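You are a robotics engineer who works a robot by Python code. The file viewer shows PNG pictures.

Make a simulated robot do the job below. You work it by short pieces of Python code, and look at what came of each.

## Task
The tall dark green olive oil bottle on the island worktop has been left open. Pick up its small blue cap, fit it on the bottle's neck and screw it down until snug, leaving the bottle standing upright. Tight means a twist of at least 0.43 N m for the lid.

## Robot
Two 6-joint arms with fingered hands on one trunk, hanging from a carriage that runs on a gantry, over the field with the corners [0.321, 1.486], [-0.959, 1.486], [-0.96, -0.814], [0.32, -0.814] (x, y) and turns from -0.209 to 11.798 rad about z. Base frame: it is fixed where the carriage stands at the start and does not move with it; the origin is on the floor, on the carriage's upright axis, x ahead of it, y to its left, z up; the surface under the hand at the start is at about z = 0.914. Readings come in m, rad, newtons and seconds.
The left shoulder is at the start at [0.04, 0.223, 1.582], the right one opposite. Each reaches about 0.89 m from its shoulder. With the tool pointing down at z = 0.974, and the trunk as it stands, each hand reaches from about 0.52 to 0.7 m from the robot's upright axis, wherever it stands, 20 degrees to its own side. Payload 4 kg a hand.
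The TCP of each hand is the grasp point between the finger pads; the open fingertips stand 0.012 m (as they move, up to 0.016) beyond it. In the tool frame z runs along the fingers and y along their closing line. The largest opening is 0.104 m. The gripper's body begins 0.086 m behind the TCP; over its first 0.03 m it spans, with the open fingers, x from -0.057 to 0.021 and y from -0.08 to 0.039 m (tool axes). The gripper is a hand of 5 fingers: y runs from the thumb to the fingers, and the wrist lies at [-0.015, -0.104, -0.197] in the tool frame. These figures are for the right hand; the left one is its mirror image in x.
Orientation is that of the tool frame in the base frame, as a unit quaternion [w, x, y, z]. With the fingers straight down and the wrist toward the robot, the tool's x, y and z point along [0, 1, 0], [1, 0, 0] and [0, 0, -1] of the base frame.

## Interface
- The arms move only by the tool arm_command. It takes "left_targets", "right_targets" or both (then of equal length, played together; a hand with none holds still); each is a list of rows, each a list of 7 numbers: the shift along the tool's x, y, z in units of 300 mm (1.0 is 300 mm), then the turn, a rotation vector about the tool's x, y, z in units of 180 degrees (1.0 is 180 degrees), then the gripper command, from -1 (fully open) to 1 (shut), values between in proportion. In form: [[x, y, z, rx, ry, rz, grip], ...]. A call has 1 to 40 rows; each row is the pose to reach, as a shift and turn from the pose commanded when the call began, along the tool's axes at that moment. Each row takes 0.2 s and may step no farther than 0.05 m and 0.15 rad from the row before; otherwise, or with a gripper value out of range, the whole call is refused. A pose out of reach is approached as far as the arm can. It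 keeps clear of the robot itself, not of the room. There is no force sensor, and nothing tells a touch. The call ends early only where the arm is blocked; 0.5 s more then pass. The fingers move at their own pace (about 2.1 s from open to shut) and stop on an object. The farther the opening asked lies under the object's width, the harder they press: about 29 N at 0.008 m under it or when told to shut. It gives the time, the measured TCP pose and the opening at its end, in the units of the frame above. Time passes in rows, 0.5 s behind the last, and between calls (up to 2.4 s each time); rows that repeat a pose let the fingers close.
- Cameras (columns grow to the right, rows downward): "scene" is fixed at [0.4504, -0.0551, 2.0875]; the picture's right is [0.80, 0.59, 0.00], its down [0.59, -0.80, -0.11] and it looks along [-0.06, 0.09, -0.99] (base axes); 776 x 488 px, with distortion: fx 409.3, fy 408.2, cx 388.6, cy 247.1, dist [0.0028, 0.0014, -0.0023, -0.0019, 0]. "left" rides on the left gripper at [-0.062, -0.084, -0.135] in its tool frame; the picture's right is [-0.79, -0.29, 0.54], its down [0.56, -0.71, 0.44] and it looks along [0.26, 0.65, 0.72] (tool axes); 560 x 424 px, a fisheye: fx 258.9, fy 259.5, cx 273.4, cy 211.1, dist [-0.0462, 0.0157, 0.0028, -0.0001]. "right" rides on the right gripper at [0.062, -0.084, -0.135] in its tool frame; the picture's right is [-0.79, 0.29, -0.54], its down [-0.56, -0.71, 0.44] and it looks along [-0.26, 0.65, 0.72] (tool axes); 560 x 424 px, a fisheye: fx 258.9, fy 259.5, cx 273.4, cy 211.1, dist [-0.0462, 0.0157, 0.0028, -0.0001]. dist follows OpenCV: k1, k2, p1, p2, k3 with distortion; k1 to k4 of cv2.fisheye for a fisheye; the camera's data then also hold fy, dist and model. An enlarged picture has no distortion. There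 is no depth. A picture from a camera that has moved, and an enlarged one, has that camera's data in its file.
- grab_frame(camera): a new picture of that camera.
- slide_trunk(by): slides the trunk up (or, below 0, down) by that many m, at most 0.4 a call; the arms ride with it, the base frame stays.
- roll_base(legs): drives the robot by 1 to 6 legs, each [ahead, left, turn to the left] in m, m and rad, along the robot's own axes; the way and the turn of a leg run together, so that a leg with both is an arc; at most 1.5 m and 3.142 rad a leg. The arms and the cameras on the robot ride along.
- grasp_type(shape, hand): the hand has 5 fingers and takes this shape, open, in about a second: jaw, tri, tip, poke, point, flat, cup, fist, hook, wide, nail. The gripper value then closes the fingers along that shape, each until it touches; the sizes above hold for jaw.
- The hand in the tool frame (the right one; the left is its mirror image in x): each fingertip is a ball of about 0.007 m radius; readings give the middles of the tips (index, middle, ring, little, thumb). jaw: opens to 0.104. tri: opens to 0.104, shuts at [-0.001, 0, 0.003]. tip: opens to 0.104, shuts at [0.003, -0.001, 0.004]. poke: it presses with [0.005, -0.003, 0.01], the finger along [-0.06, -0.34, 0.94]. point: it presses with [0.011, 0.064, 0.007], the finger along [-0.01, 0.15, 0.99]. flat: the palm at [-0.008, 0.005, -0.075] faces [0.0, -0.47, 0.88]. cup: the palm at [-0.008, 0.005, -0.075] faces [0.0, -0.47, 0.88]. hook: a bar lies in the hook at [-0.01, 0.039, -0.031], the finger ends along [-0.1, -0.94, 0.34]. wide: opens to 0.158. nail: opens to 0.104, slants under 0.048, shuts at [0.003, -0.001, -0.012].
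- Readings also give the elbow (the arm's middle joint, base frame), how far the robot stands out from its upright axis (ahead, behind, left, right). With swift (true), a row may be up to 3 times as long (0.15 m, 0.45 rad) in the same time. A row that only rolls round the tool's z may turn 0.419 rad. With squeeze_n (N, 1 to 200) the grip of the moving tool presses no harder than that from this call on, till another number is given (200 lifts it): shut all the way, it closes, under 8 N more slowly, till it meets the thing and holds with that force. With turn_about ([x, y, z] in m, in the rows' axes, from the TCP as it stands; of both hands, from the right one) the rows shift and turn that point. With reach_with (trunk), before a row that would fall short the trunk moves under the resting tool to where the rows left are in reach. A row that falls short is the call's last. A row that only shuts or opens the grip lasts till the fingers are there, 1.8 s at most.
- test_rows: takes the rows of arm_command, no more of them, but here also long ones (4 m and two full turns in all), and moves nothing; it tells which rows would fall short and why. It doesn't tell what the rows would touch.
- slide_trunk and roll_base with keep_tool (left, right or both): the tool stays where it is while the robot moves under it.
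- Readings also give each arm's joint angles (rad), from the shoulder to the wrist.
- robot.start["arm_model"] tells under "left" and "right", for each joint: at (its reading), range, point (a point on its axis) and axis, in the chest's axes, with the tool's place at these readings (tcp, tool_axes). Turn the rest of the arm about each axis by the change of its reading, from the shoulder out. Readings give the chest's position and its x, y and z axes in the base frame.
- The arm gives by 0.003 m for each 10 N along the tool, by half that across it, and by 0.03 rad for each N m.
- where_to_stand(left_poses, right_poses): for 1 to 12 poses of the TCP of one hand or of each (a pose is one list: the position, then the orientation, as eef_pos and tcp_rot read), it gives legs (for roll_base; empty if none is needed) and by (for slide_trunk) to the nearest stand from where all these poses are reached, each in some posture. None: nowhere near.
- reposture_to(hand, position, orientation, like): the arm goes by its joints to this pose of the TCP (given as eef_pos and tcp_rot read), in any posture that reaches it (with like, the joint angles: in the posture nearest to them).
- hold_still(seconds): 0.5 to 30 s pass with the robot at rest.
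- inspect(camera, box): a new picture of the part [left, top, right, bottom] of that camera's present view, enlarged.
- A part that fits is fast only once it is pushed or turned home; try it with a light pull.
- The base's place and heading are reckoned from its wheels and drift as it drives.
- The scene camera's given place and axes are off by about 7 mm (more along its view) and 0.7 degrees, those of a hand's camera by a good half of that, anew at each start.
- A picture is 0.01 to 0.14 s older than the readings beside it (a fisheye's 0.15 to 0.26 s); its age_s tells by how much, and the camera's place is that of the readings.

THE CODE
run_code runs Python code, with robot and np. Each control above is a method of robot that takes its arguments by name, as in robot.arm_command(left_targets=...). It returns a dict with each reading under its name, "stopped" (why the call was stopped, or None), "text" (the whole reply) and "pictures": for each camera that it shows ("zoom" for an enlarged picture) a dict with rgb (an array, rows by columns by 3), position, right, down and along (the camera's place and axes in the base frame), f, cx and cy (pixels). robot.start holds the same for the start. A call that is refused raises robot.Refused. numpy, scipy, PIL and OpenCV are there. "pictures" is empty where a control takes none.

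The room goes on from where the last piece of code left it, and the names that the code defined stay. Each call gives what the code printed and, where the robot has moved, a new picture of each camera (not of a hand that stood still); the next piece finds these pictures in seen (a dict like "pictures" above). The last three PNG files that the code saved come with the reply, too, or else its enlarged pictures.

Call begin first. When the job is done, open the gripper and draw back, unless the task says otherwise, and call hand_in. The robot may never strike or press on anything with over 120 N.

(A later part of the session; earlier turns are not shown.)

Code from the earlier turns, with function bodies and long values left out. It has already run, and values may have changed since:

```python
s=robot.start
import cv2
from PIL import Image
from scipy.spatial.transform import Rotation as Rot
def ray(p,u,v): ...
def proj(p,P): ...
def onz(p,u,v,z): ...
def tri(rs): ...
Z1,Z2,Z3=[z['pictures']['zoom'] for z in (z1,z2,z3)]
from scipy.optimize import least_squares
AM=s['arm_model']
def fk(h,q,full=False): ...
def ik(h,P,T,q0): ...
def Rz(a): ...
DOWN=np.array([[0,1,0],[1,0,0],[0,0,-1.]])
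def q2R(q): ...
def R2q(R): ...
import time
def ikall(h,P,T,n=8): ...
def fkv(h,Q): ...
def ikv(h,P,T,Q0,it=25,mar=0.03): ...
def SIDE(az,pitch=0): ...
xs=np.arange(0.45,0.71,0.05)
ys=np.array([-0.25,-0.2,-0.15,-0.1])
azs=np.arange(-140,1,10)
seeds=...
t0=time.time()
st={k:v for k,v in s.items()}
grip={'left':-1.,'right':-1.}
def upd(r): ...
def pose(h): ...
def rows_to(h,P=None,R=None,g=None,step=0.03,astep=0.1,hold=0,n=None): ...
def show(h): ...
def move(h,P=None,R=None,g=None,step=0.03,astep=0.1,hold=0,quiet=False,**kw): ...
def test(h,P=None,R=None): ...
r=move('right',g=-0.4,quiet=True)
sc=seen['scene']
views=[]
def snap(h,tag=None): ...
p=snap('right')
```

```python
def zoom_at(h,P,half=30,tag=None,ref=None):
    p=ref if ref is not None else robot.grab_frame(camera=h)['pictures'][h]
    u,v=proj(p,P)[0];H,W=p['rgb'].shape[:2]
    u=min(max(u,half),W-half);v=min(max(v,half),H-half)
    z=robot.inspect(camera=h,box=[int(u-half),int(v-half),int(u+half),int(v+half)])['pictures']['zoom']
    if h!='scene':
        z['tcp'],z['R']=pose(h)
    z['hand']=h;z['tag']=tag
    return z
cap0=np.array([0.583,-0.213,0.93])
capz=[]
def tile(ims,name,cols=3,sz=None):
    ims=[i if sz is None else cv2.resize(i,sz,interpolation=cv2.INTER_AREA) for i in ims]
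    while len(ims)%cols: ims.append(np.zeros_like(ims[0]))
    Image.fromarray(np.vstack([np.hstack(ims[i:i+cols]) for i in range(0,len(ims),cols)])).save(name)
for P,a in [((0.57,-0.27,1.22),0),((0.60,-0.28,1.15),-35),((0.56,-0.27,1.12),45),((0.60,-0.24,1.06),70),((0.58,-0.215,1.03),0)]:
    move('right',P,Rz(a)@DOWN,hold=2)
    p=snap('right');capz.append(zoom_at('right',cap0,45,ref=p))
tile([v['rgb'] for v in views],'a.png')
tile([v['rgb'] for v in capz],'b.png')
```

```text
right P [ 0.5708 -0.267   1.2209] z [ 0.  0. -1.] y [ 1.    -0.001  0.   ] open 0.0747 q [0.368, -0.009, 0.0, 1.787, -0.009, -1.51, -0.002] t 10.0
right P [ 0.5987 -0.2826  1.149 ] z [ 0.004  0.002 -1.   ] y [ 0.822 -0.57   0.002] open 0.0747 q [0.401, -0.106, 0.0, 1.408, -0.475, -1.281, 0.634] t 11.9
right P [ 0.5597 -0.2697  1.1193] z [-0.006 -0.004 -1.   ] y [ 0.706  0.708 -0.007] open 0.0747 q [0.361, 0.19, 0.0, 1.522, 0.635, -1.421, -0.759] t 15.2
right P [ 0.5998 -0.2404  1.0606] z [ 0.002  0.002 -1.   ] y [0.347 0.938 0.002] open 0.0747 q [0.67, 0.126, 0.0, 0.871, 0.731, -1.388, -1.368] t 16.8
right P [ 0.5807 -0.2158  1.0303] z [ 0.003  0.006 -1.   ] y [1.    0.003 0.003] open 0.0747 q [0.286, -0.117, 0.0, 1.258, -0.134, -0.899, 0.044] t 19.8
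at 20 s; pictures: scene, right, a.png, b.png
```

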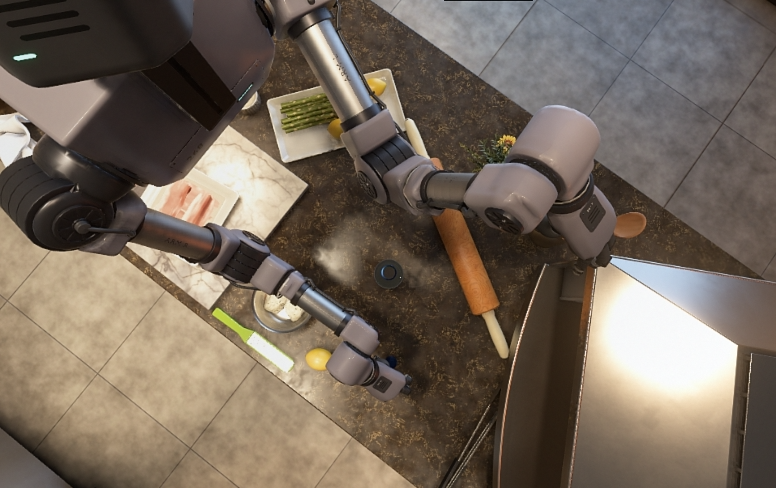

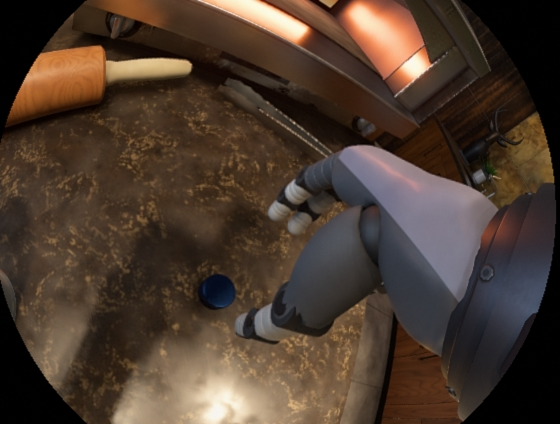

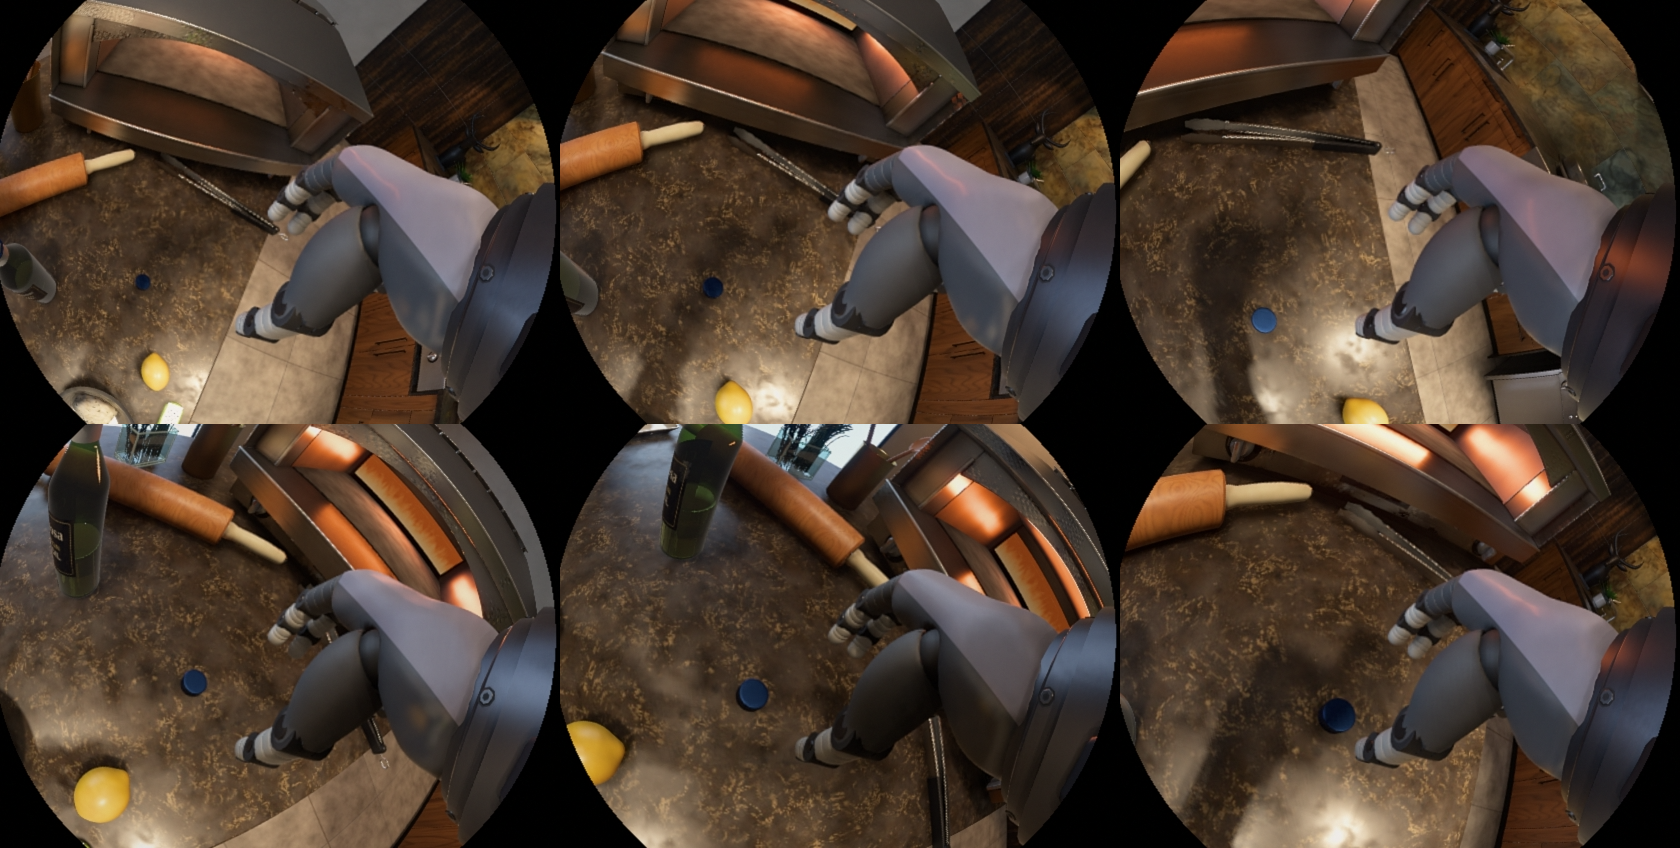

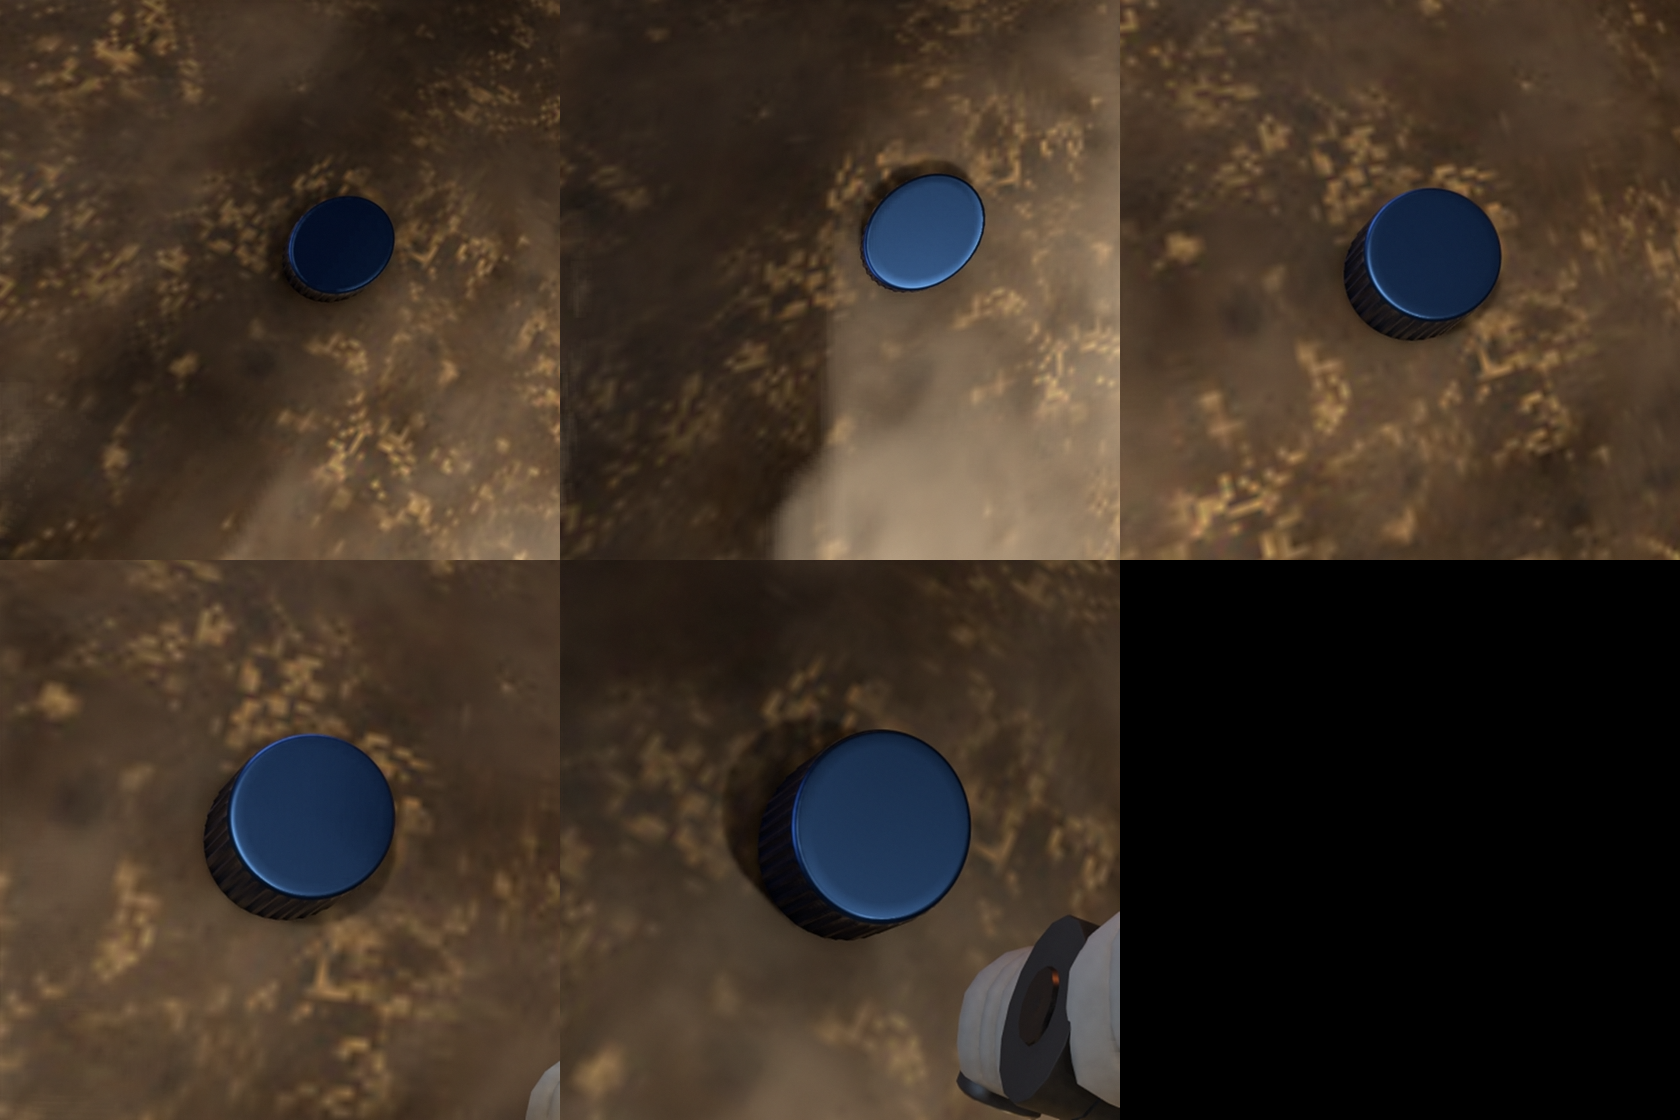

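```python
def corr(p,c):
    # c: 3 shift (camera axes), 3 rotvec (camera axes)
    q=dict(p);M=np.stack([p['right'],p['down'],p['along']],1)
    U,_,Vt=np.linalg.svd(M);M=U@Vt
    q['position']=np.array(p['position'])+M@c[:3]
    M2=M@Rot.from_rotvec(c[3:6]).as_matrix()
    q['right'],q['down'],q['along']=M2.T
    return q
def ortho(p,x0,x1,y0,y1,z,res=0.0007):
    xs=np.arange(x0,x1,res);ys=np.arange(y0,y1,res)
    X,Y=np.meshgrid(xs,ys);P=np.c_[X.ravel(),Y.ravel(),np.full(X.size,z)]
    uv=proj(p,P).astype(np.float32).reshape(*X.shape,2)
    im=cv2.remap(p['rgb'],uv[...,0],uv[...,1],cv2.INTER_CUBIC)
    H,W=p['rgb'].shape[:2]
    m=(uv[...,0]>3)&(uv[...,0]<W-3)&(uv[...,1]>3)&(uv[...,1]<H-3)
    if p.get('model')=='fisheye':
        m&=np.hypot(uv[...,0]-p['cx'],uv[...,1]-p['cy'])<262
    return im,m,uv
def camdirs(p,uv):
    K=np.array([[p['f'],0,p['cx']],[0,p.get('fy',p['f']),p['cy']],[0,0,1.]])
    uv=np.array(uv,float).reshape(-1,1,2)
    if p.get('model')=='fisheye': xy=cv2.fisheye.undistortPoints(uv,K,np.array(p['dist'],float))[:,0]
    elif p.get('model')=='radial': xy=cv2.undistortPoints(uv,K,np.array(p['dist'],float))[:,0]
    else: xy=(uv[:,0]-[p['cx'],p['cy']])/p['f']
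    return np.c_[xy,np.ones(len(xy))]
def ground(p,cd,z):
    d=cd@np.stack([p['right'],p['down'],p['along']]);return p['position']+d*((z-p['position'][2])/d[:,2:3])
def hp(im):
    g=im.astype(np.float32);g=np.log(g[...,0]+g[...,1]*.5+10)
    return cv2.GaussianBlur(g,(0,0),1.2)-cv2.GaussianBlur(g,(0,0),7)
def matches(vs,box,z=0.914,c=np.zeros(6),w=22,sr=16,th=0.7):
    O=[ortho(corr(v,c),*box,z) for v in vs];G=[hp(o[0]) for o in O];out=[]
    for i in range(len(vs)):
        for j in range(i+1,len(vs)):
            a=[];b=[]
            for r in range(w+sr,G[i].shape[0]-w-sr,30):
                for cc in range(w+sr,G[i].shape[1]-w-sr,30):
                    if not(O[i][1][r-w:r+w+1,cc-w:cc+w+1].all() and O[j][1][r-w-sr:r+w+sr+1,cc-w-sr:cc+w+sr+1].all()): continue
                    m=cv2.matchTemplate(G[j][r-w-sr:r+w+sr+1,cc-w-sr:cc+w+sr+1],G[i][r-w:r+w+1,cc-w:cc+w+1],cv2.TM_CCOEFF_NORMED)
                    y,x=np.unravel_index(m.argmax(),m.shape)
                    if m[y,x]<th or min(x,y)==0 or max(x,y)==2*sr: continue
                    dx=.5*(m[y,x-1]-m[y,x+1])/(m[y,x-1]-2*m[y,x]+m[y,x+1]);dy=.5*(m[y-1,x]-m[y+1,x])/(m[y-1,x]-2*m[y,x]+m[y+1,x])
                    a.append(O[i][2][r,cc]);b.append([cv2.getRectSubPix(np.ascontiguousarray(O[j][2][...,k]),(1,1),(float(cc+x-sr+dx),float(r+y-sr+dy)))[0,0] for k in(0,1)])
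            if len(a)>3: out.append((i,j,camdirs(vs[i],a),camdirs(vs[j],b)))
    return out,O
def calib(vs,ms,z0=0.914):
    n=len(vs)
    def f(x):
        cs=[corr(corr(v,x[:6]),x[7+6*k:13+6*k]) for k,v in enumerate(vs)]
        r=[((ground(cs[i],a,x[6])-ground(cs[j],b,x[6]))[:,:2]).ravel()/0.0005 for i,j,a,b in ms]
        pr=np.r_[x[:3]/0.004,x[3:6]/0.007,(x[6]-z0)/0.003,(x[7:].reshape(n,6)/np.array([.0003]*3+[.001]*3)).ravel()]
        return np.r_[np.concatenate(r),pr]
    x0=np.zeros(7+6*n);x0[6]=z0
    r=least_squares(f,x0,loss='soft_l1',x_scale=1e-3)
    C=np.linalg.inv(r.jac.T@r.jac)
    print('c',r.x[:6],'z',r.x[6],'sd',np.sqrt(np.diag(C))[:7],'med res mm',np.median(np.abs(r.fun))*.5, 'before',np.median(np.abs(f(x0)))*.5)
    print(r.x[7:].reshape(n,6))
    return r.x
ms,O=matches(views,(0.42,0.82,-0.36,-0.02))
print([(i,j,len(a)) for i,j,a,b in ms])
xr=calib(views,ms)
tile([o[0] for o in O],'a.png')
```

```text
[(0, 1, 231), (0, 2, 169), (0, 3, 195), (0, 4, 155), (0, 5, 145), (1, 2, 174), (1, 3, 190), (1, 4, 157), (1, 5, 146), (2, 3, 133), (2, 4, 107), (2, 5, 119), (3, 4, 145), (3, 5, 132), (4, 5, 95)]
c [ 0.0005  0.0014 -0.0028  0.0064 -0.008  -0.015 ] z 0.9134089051861193 sd [0.0015 0.0013 0.002  0.0047 0.0037 0.0064 0.0026] med res mm 0.09579313770076425 before 1.5918521942909214
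[[-0.0018 -0.0005  0.0002 -0.0014  0.0032 -0.001 ]
 [ 0.0002  0.0004  0.     -0.0003  0.0008 -0.001 ]
 [-0.0001 -0.0001 -0.0003  0.003  -0.0045  0.0003]
 [-0.0011 -0.0005  0.     -0.0117  0.005   0.0052]
 [ 0.0004  0.     -0.0003  0.0003 -0.004   0.0025]
 [ 0.0003  0.0016  0.0002  0.0044 -0.001  -0.0029]]
at 20 s; pictures: a.png
```

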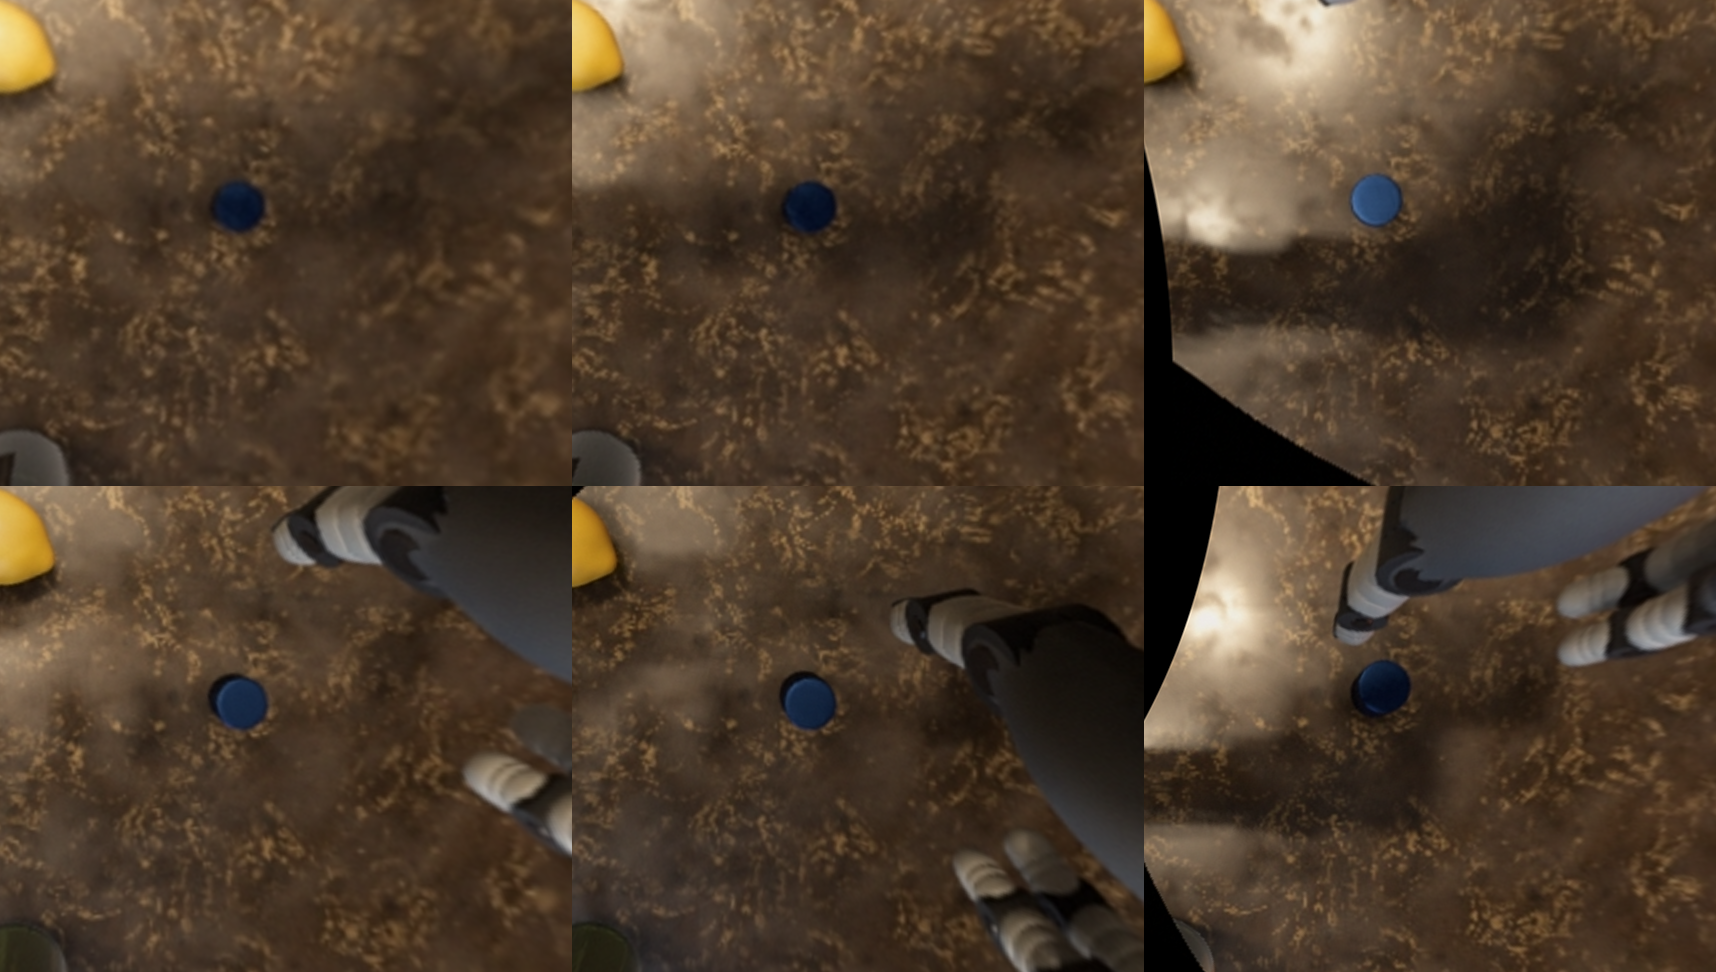

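```python
for v in views:
    M=np.stack([v['right'],v['down'],v['along']],1)
    print(v['R'].T@(v['position']-v['tcp']),Rot.from_matrix(v['R'].T@M).as_rotvec())
def calib(vs,ms,z0=0.914,sp=.0005,sa=.003,zs=0.002):
    n=len(vs)
    def f(x):
        cs=[corr(corr(v,x[:6]),x[7+6*k:13+6*k]) for k,v in enumerate(vs)]
        r=np.concatenate([((ground(cs[i],a,x[6])-ground(cs[j],b,x[6]))[:,:2]).ravel()/0.0005 for i,j,a,b in ms])
        r=np.sign(r)*np.sqrt(2*(np.sqrt(1+r*r)-1))
        pr=np.r_[x[:3]/0.003,x[3:6]/0.006,(x[6]-z0)/zs,(x[7:].reshape(n,6)/np.array([sp]*3+[sa]*3)).ravel()]
        return np.r_[r,pr]
    x0=np.zeros(7+6*n);x0[6]=z0
    r=least_squares(f,x0,x_scale=1e-3)
    C=np.linalg.inv(r.jac.T@r.jac)
    print('c',r.x[:6],'z',r.x[6],'sd',np.sqrt(np.diag(C))[:7],'med res mm',np.median(np.abs(r.fun))*.5, 'before',np.median(np.abs(f(x0)))*.5)
    print(r.x[7:].reshape(n,6))
    return r.x
xr=calib(views,ms)
cR=xr[:6]
cen=[(341,244),(925-560,232),(1433-1120,254),(312,816-560),(881-560,826-560)]
rs=[ray(corr(corr(z,cR),xr[13+6*k:19+6*k]),*c) for k,(z,c) in enumerate(zip(capz,cen))]
print(tri(rs))
print(tri([ray(corr(z,cR),*c) for z,c in zip(capz,cen)]))
print(tri([ray(z,*c) for z,c in zip(capz,cen)]))
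```

```text
[ 0.0623 -0.0853 -0.1356] [-0.611   0.8291  2.4566]
[ 0.0621 -0.0844 -0.1347] [-0.6136  0.8275  2.4573]
[ 0.0602 -0.0841 -0.1346] [-0.6137  0.8272  2.4581]
[ 0.0615 -0.0828 -0.1366] [-0.6132  0.8283  2.457 ]
[ 0.0615 -0.084  -0.1368] [-0.6118  0.8279  2.4546]
[ 0.0629 -0.0841 -0.1353] [-0.6125  0.8264  2.4595]
c [ 0.0002  0.001  -0.0025  0.0021 -0.0056 -0.0098] z 0.9134730409612801 sd [0.001  0.0009 0.0013 0.0028 0.0022 0.0035 0.0017] med res mm 0.09556428539167512 before 1.0809858065301572
[[-0.0014 -0.0009  0.0003 -0.0007  0.0025 -0.002 ]
 [ 0.0005  0.0002  0.0001  0.0007  0.0007 -0.002 ]
 [ 0.0002 -0.0002 -0.0003  0.0041 -0.0044 -0.0007]
 [-0.0008 -0.0006 -0.0001 -0.0105  0.005   0.0044]
 [ 0.0008  0.0003 -0.0005  0.0015 -0.004   0.0017]
 [ 0.0007  0.0012  0.0003  0.0054 -0.0011 -0.0039]]
(array([ 0.5794, -0.2167,  0.9323]), [np.float64(0.0003181964523268031), np.float64(0.0009908841093305097), np.float64(0.000871836781327949), np.float64(0.0008920399864465855), np.float64(0.000449304285214039)])
(array([ 0.5787, -0.2161,  0.9342]), [np.float64(0.0006214845638019688), np.float64(0.0017511409372371737), np.float64(0.0013537091867653482), np.float64(0.0021905566159353316), np.float64(0.001226869152347631)])
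(array([ 0.5803, -0.2159,  0.9376]), [np.float64(0.0008642689126367836), np.float64(0.00254614967298131), np.float64(0.0015447092741077363), np.float64(0.0006422812576861897), np.float64(0.0020909087555504692)])
at 20 s; pictures: none, as the robot has not moved
```

```python
def circ(C,r,R=np.eye(3),n=72):
    t=np.linspace(0,2*np.pi,n);return np.array(C)+(np.c_[r*np.cos(t),r*np.sin(t),0*t])@R.T
def draw(p,curves,im=None,cols=((255,255,0),(255,0,0),(0,255,0),(0,255,255),(255,0,255)),dots=True,gain=1.0):
    im=np.ascontiguousarray(np.clip((p['rgb']/255.)**(1/gain)*255,0,255).astype(np.uint8)) if im is None else im
    for k,c in enumerate(curves):
        for u,v in proj(p,c):
            if 0<=u<im.shape[1] and 0<=v<im.shape[0]: cv2.circle(im,(int(round(u)),int(round(v))),1,cols[k%len(cols)],-1)
    return im
capT=np.array([0.5794,-0.2167,0.9323])
ims=[]
for k in (2,3,4):
    z=corr(corr(capz[k],cR),xr[13+6*k:19+6*k])
    ims.append(draw(z,[circ(capT,0.017),circ([*capT[:2],0.9135],0.017)],gain=1.6))
tile(ims,'a.png')
test('right',(0.56,-0.24,1.19),Rz(60)@DOWN)
move('right',(0.58,-0.25,1.12),DOWN,hold=0)
move('right',(0.56,-0.24,1.20),Rz(65)@DOWN,hold=3)
p=snap('right')
b0=np.array([0.43,-0.02,1.16])
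zb=zoom_at('right',b0,40,ref=p);zb2=zoom_at('right',b0-[0,0,.12],110,ref=p)
tile([zb['rgb'],zb2['rgb']],'b.png',2)
```

```text
every row is in reach
right fingertips at the last pose, as now bent (base frame): [[0.574, -0.195, 1.186], [0.592, -0.205, 1.186], [0.58, -0.257, 1.245], [0.592, -0.268, 1.252], [0.539, -0.278, 1.187]]
right P [ 0.5809 -0.2492  1.1189] z [-0.004 -0.001 -1.   ] y [ 1.    -0.    -0.004] open 0.0747 q [0.302, -0.058, 0.0, 1.539, -0.058, -1.199, -0.002] t 21.2
right P [ 0.5604 -0.2402  1.2006] z [ 0.008 -0.002 -1.   ] y [0.424 0.906 0.002] open 0.0747 q [0.497, 0.178, 0.0, 1.6, 0.763, -1.745, -0.922] t 24.3
at 24 s; pictures: scene, right, a.png, b.png
```

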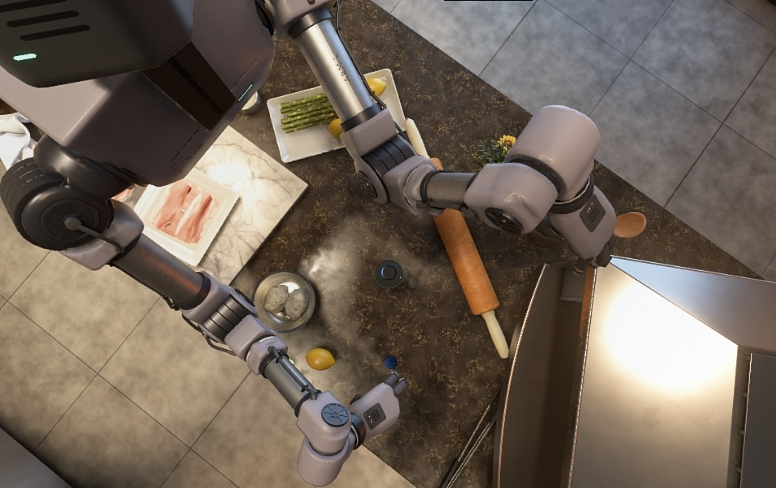

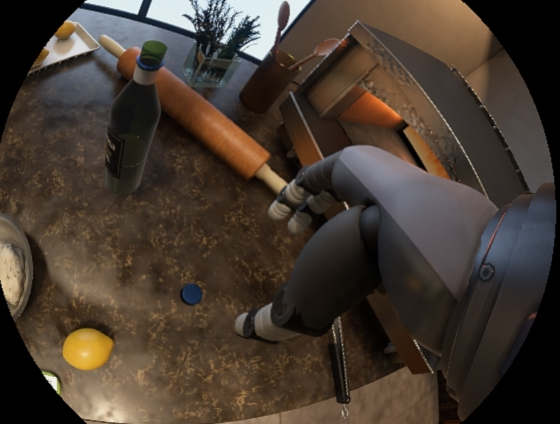

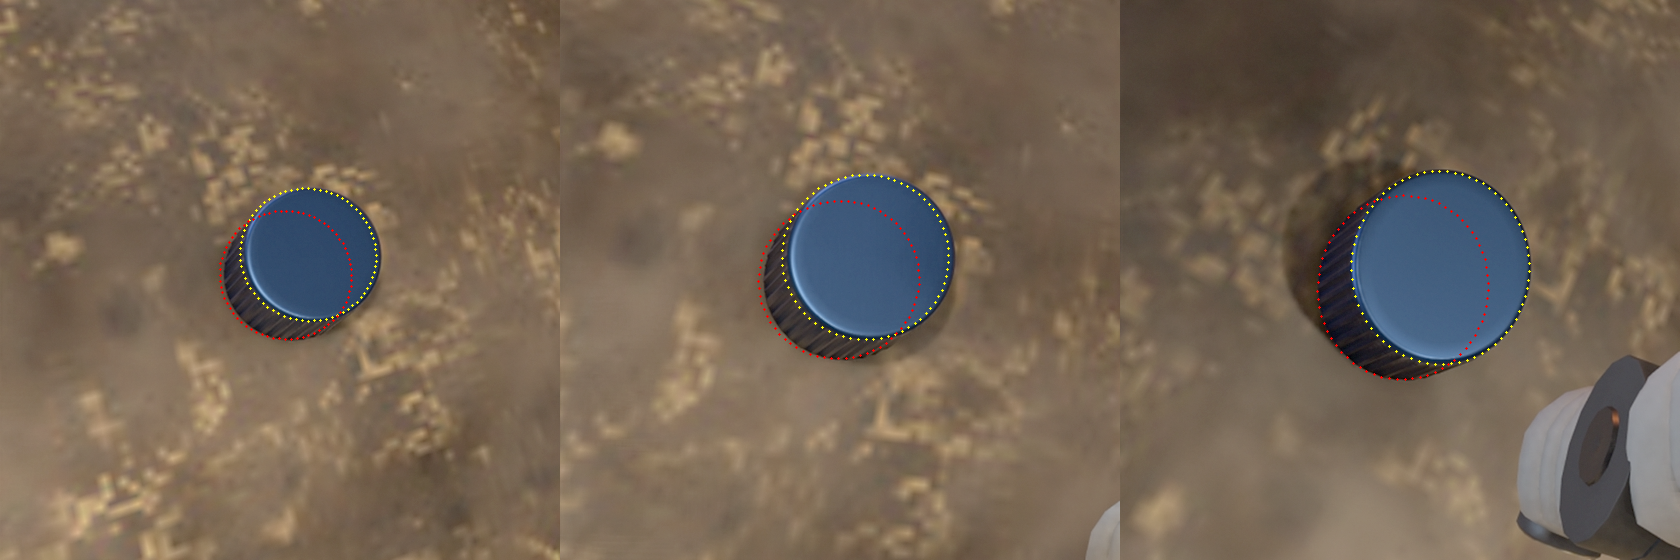

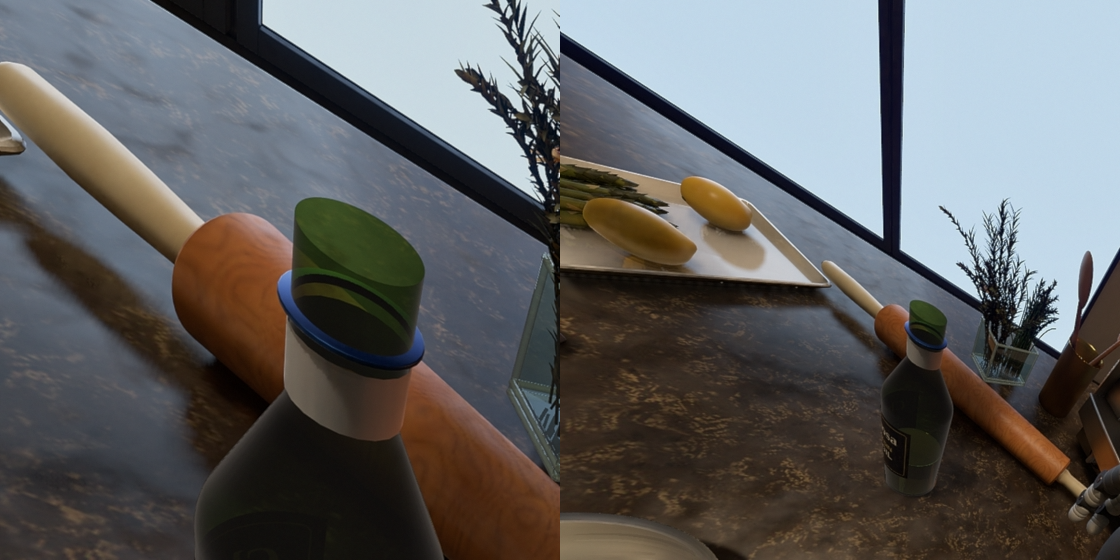

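```python
pb1=p
move('right',(0.44,-0.27,1.20),Rz(45)@DOWN,hold=3)
pb2=snap('right')
b0=np.array([0.425,-0.02,1.17])
zc=zoom_at('right',b0,40,ref=pb2);zc2=zoom_at('right',b0-[0,0,.14],80,ref=pb2)
tile([zc['rgb'],zc2['rgb']],'b.png',2)
```

```text
right P [ 0.4389 -0.2688  1.2021] z [-0.004 -0.    -1.   ] y [ 0.709  0.705 -0.003] open 0.0747 q [0.047, 0.387, 0.0, 2.166, 0.777, -1.588, -0.429] t 26.0
at 26 s; pictures: scene, right, b.png
```

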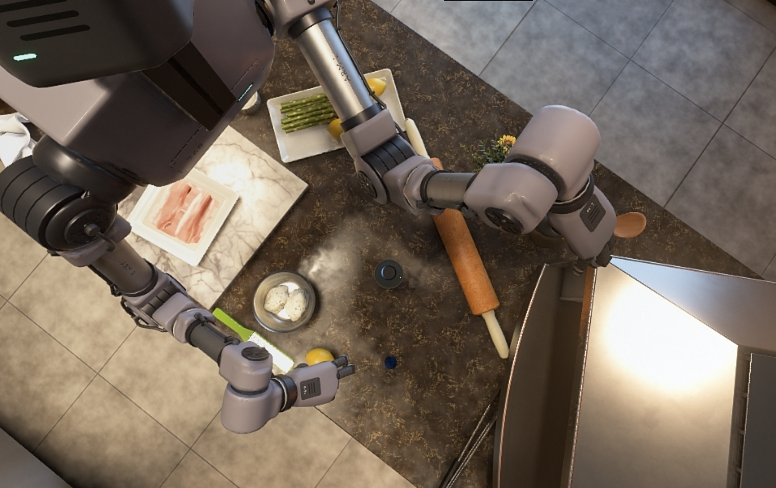

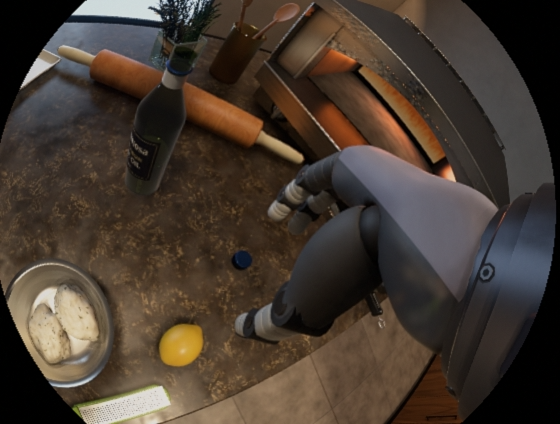

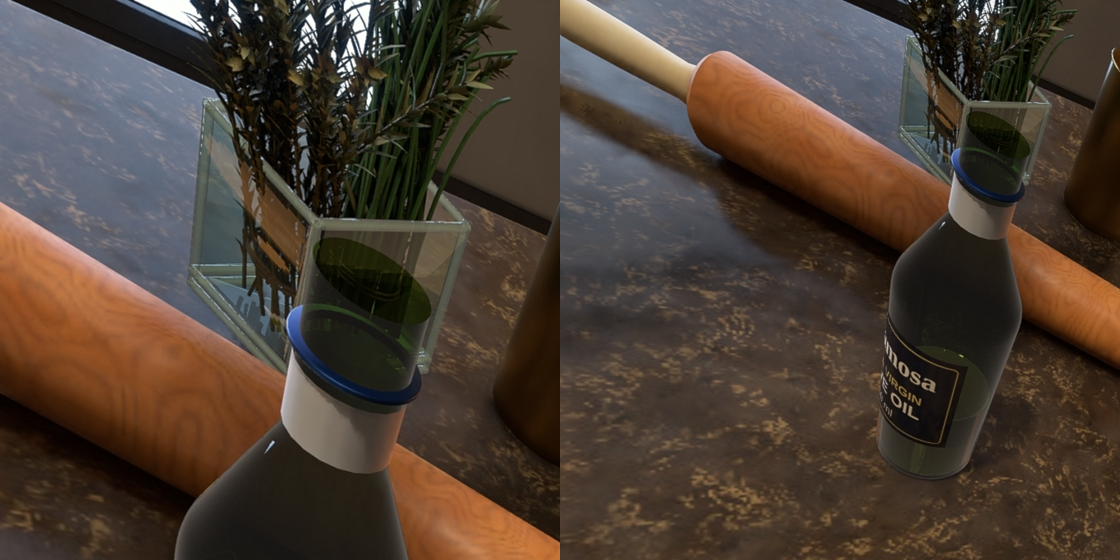

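```python
M0,e=tri([ray(corr(zb,cR),359,241),ray(corr(zc,cR),373,281)]);print(M0,e)
print(tri([ray(corr(zb,cR),359,241),ray(corr(zc,cR),373,281),ray(Z1,367.5,104.5),ray(Z2,359,131)]))
print('ring',tri([ray(corr(zb,cR),351,319),ray(corr(zc,cR),353,354)]))
bx=M0[:2]
def prof(bx,zt): return [circ([*bx,zt],0.0145),circ([*bx,zt-0.021],0.0175),circ([*bx,zt-0.048],0.0155),circ([*bx,zt-0.095],0.033),circ([*bx,0.914],0.033)]
tile([draw(corr(z,cR),prof(bx,M0[2]),gain=1.6) for z in (zb,zb2,zc,zc2)],'a.png',2)
print('pin',tri([ray(corr(pb1,cR),103,39),ray(corr(pb2,cR),61,50)]),onz(corr(pb2,cR),97,66,.944),onz(corr(pb2,cR),255,132,.944),onz(corr(pb2,cR),302,160,.944))
```

```text
[ 0.4275 -0.0221  1.1893] [np.float64(6.492016855309713e-05), np.float64(6.492016855291138e-05)]
(array([ 0.4278, -0.0208,  1.1883]), [np.float64(0.0005272262538500871), np.float64(0.0002955435412945767), np.float64(0.002495670519378811), np.float64(0.0028797671260331766)])
ring (array([ 0.4275, -0.0206,  1.1674]), [np.float64(5.0697787915877575e-05), np.float64(5.069778791561339e-05)])
pin (array([0.1963, 0.4051, 0.9295]), [np.float64(0.0003934883276855133), np.float64(0.0003934883276857536)]) [0.3173 0.2985 0.944 ] [0.7183 0.0839 0.944 ] [0.8422 0.001  0.944 ]
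at 26 s; pictures: a.png
```

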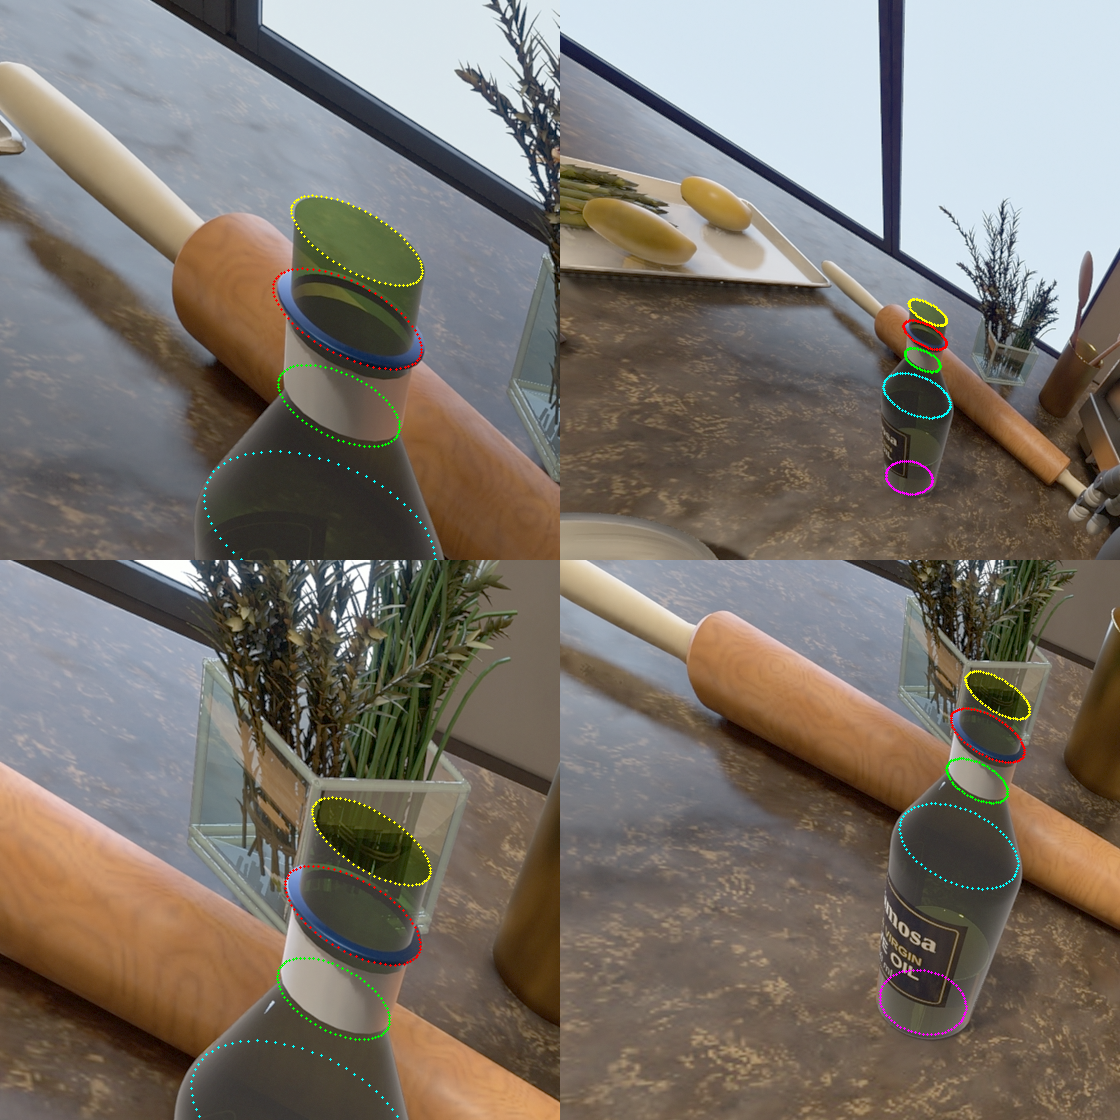

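```python
ya=np.arange(-100,121,10);azs=np.arange(-130,-39,5)
res=[]
xs=np.array([0.56,0.58,0.6,0.62,0.64,0.66]);ys=np.array([-0.22,-0.2,-0.18,-0.16,-0.14])
seedsL=seeds
for cz in (1.54,1.51,1.48,1.45):
    G=np.array([(x,y,1.195-cz,a) for y in ys for x in xs for a in ya])
    T=Rot.from_euler('z',G[:,3:4],degrees=True).as_matrix()@DOWN
    Q,e=ikv('right',G[:,:3],T,np.tile(AM['right']['at'],(len(G),1)),mar=0.05)
    okr=(e<1e-3).reshape(len(ys),len(xs),len(ya))
    G=np.array([(x,y,1.05-cz,a) for y in ys for x in xs for a in azs])
    T=np.array([SIDE(a,0) for a in G[:,3]]);ok=np.zeros(len(G),bool)
    for sd in seedsL:
        Q,e=ikv('left',G[:,:3],T,np.tile(sd,(len(G),1)),mar=0.05);ok|=e<1e-3
    ok=ok.reshape(len(ys),len(xs),len(azs))
    print('cz',cz,xs)
    for j,y in enumerate(ys):
        print('%5.2f'%y,' | '.join((('%4d:%-3d'%(ya[okr[j,k]].min(),ya[okr[j,k]].max())+('*' if (np.diff(ya[okr[j,k]])>10).any() else ' ')) if okr[j,k].any() else '    -    ')+(('%4d:%-4d'%(azs[ok[j,k]].min(),azs[ok[j,k]].max())) if ok[j,k].any() else '    -    ') for k in range(len(xs))))
```

```text
cz 1.54 [0.56 0.58 0.6  0.62 0.64 0.66]
-0.22  -90:80 *    -     | -100:80      -     | -100:90      -     | -100:110     -     | -100:100     -     | -100:90      -    
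-0.20  -20:80      -     | -100:80 *    -     | -100:90 *    -     | -100:110     -     | -100:100     -     | -100:90      -    
-0.18    0:80      -     |  -10:80      -     |  -20:90      -     | -100:120*    -     | -100:100     -     |  -90:90      -    
-0.16   10:80   -80:-60  |    0:80      -     |    0:90      -     |  -10:120     -     | -100:100*    -     |  -90:90 *    -    
-0.14   20:80   -85:-55  |   10:80   -70:-60  |   10:90      -     |    0:120     -     |    0:100     -     |  -10:90      -    
cz 1.51 [0.56 0.58 0.6  0.62 0.64 0.66]
-0.22  -90:70 *    -     |  -90:70      -     |  -90:80      -     | -100:90      -     | -100:100     -     | -100:90      -    
-0.20  -20:70   -85:-85  |  -20:70   -75:-70  |  -90:80 *    -     | -100:90      -     | -100:110     -     | -100:90      -    
-0.18    0:70   -90:-85  |  -10:70   -80:-75  |  -10:80      -     | -100:90 *    -     | -100:110*    -     | -100:90      -    
-0.16   10:70   -95:-80  |    0:70   -85:-70  |    0:80   -75:-60  |  -10:90      -     |  -20:110     -     |  -90:100*    -    
-0.14   20:70   -95:-75  |   20:70   -90:-60  |   10:80   -80:-55  |   10:90   -70:-60  |    0:110     -     |  -10:100     -    
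cz 1.48 [0.56 0.58 0.6  0.62 0.64 0.66]
-0.22  -30:60      -     |  -80:70 *    -     |  -90:70      -     |  -90:80      -     | -100:110*    -     | -100:90      -    
-0.20  -10:60  -100:-95  |  -20:60   -90:-90  |  -90:70 * -85:-85  |  -90:80      -     | -100:110*    -     | -100:100     -    
-0.18    0:60  -100:-95  |  -10:60   -95:-90  |  -10:70   -85:-85  |  -20:80   -80:-70  | -100:90 *    -     | -100:100     -    
-0.16   10:60  -105:-90  |   10:60   -95:-85  |    0:70   -90:-80  |  -10:80   -80:-70  |  -10:110  -70:-60  | -100:100*    -    
-0.14   20:60  -105:-85  |   20:60  -100:-80  |   10:70   -95:-75  |   10:80   -85:-55  |    0:110  -75:-60  |  -10:100     -    
cz 1.45 [0.56 0.58 0.6  0.62 0.64 0.66]
-0.22  -30:50  -105:-105 |  -80:60 *-100:-100 |  -80:60      -     |  -80:70      -     |  -90:80      -     | -100:100     -    
-0.20  -10:40  -105:-105 |  -20:50  -100:-100 |  -30:60   -95:-95  |  -80:70 *    -     |  -90:80      -     | -100:100     -    
-0.18    0:40  -110:-100 |    0:50  -105:-95  |  -10:60   -95:-90  |  -20:70   -90:-85  |  -90:80 * -80:-80  | -100:100  -70:-65 
-0.16   10:40  -110:-95  |   10:50  -105:-90  |    0:60  -100:-90  |    0:70   -95:-85  |  -10:80   -85:-80  | -100:100* -75:-60 
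-0.14   20:40  -110:-90  |   20:50  -105:-85  |   10:60  -100:-85  |   10:70   -95:-80  |    0:80   -90:-75  |    0:100  -80:-55
at 26 s; pictures: none, as the robot has not moved
```

```python
cz=1.48;rel=np.array([0.62,-0.163])
for back in (0,0.1):
  for az in (-75,):
    T=SIDE(az);P=np.array([*rel,1.05-cz])-back*T[:,2]
    so,b=ikall('left',P,T,n=25)
    for q in so:
        p_,t_,pts=fk('left',q,True)
        a6=fkv('left',q[None])[3][0]
        print(back,az,q.round(2));print((pts+[0,0,cz])[[3,4,5,6]].round(3).tolist(),'ax5',a6[3],'ax6',a6[4])
sc=robot.grab_frame(camera='scene')['pictures']['scene']
im,m,uv=ortho(sc,-0.3,1.0,-0.6,0.6,0.93,res=0.0015)
im=np.ascontiguousarray(im[::-1])
for x in np.arange(-0.3,1.0,0.1):
    c=int((x+0.3)/0.0015);cv2.line(im,(c,0),(c,800),(255,255,255),1);cv2.putText(im,'%.1f'%x,(c+2,12),0,.4,(255,255,0))
for y in np.arange(-0.6,0.6,0.1):
    c=im.shape[0]-1-int((y+0.6)/0.0015);cv2.line(im,(0,c),(900,c),(255,255,255),1);cv2.putText(im,'%.1f'%y,(2,c-2),0,.4,(255,255,0))
Image.fromarray(im).save('a.png')
```

```text
0 -75 [ 0.48 -0.33  0.    0.74  1.88 -0.51 -0.68]
[[0.219, 0.112, 1.206], [0.299, 0.082, 1.148], [0.468, 0.001, 1.035], [0.511, -0.033, 1.035]] ax5 [-0.9212  0.239   0.3071] ax6 [0.3877 0.4962 0.7769]
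0.1 -75 [ 0.24 -0.24  0.    1.2   1.52 -0.59 -0.22]
[[0.149, 0.141, 1.163], [0.243, 0.126, 1.121], [0.442, 0.097, 1.035], [0.486, 0.063, 1.035]] ax5 [-0.9889  0.0865  0.121 ] ax6 [0.1344 0.172  0.9759]
0.1 -75 [ 0.29 -0.28  0.    0.74 -1.06  0.65  2.21]
[[0.164, 0.127, 1.172], [0.233, 0.101, 1.099], [0.442, 0.097, 1.035], [0.486, 0.063, 1.035]] ax5 [-0.8506  0.206   0.4838] ax6 [-0.4933 -0.6314 -0.5984]
at 26 s; pictures: a.png
```

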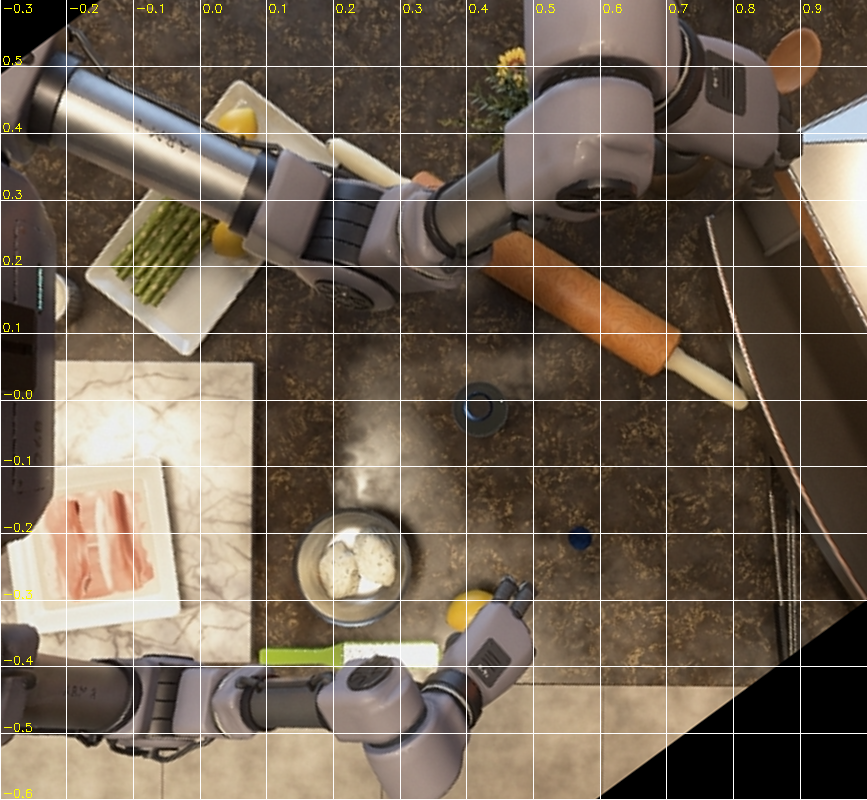

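```python
move('right',(0.55,-0.24,1.10),DOWN,g=-0.1)
tgt=np.array([0.5794-0.001,-0.2167+0.0008,0.965])
move('right',tgt,DOWN,hold=2)
move('right',tgt,DOWN,hold=2)
p=snap('right')
z=zoom_at('right',[0.5794,-0.2167,0.945],70,ref=p)
P,R=pose('right')
tips=[circ(P+R@np.array(t),0.007) for t in np.array(st['right_fingertips'])[[0,1,4]]]
Image.fromarray(draw(corr(z,cR),[circ(capT,0.017),circ([*capT[:2],0.9135],0.017)]+tips,gain=1.5)).save('a.png')
print(st['right_fingertips'],st['chest position'])
```

```text
right P [ 0.5515 -0.2407  1.0994] z [-0.008 -0.003 -1.   ] y [ 1.     0.008 -0.008] open 0.056 q [0.206, -0.084, 0.0, 1.607, -0.08, -1.173, -0.014] t 28.1
right P [ 0.5777 -0.2158  0.9647] z [ 0.008 -0.    -1.   ] y [ 1.    -0.007  0.008] open 0.0561 q [0.325, -0.101, 0.0, 0.979, -0.166, -0.656, 0.105] t 29.6
right P [ 0.5794 -0.2161  0.9664] z [-0.003  0.    -1.   ] y [ 1.     0.    -0.003] open 0.0561 q [0.337, -0.098, 0.0, 0.97, -0.148, -0.668, 0.087] t 30.3
[[0.0089, 0.0356, 0.004], [-0.0099, 0.0358, 0.0044], [-0.026, -0.0069, -0.055], [-0.0422, -0.0092, -0.0619], [-0.0009, -0.0358, 0.0032]] [-0.0002, 0.0, 1.5821]
at 30 s; pictures: scene, right, a.png
```

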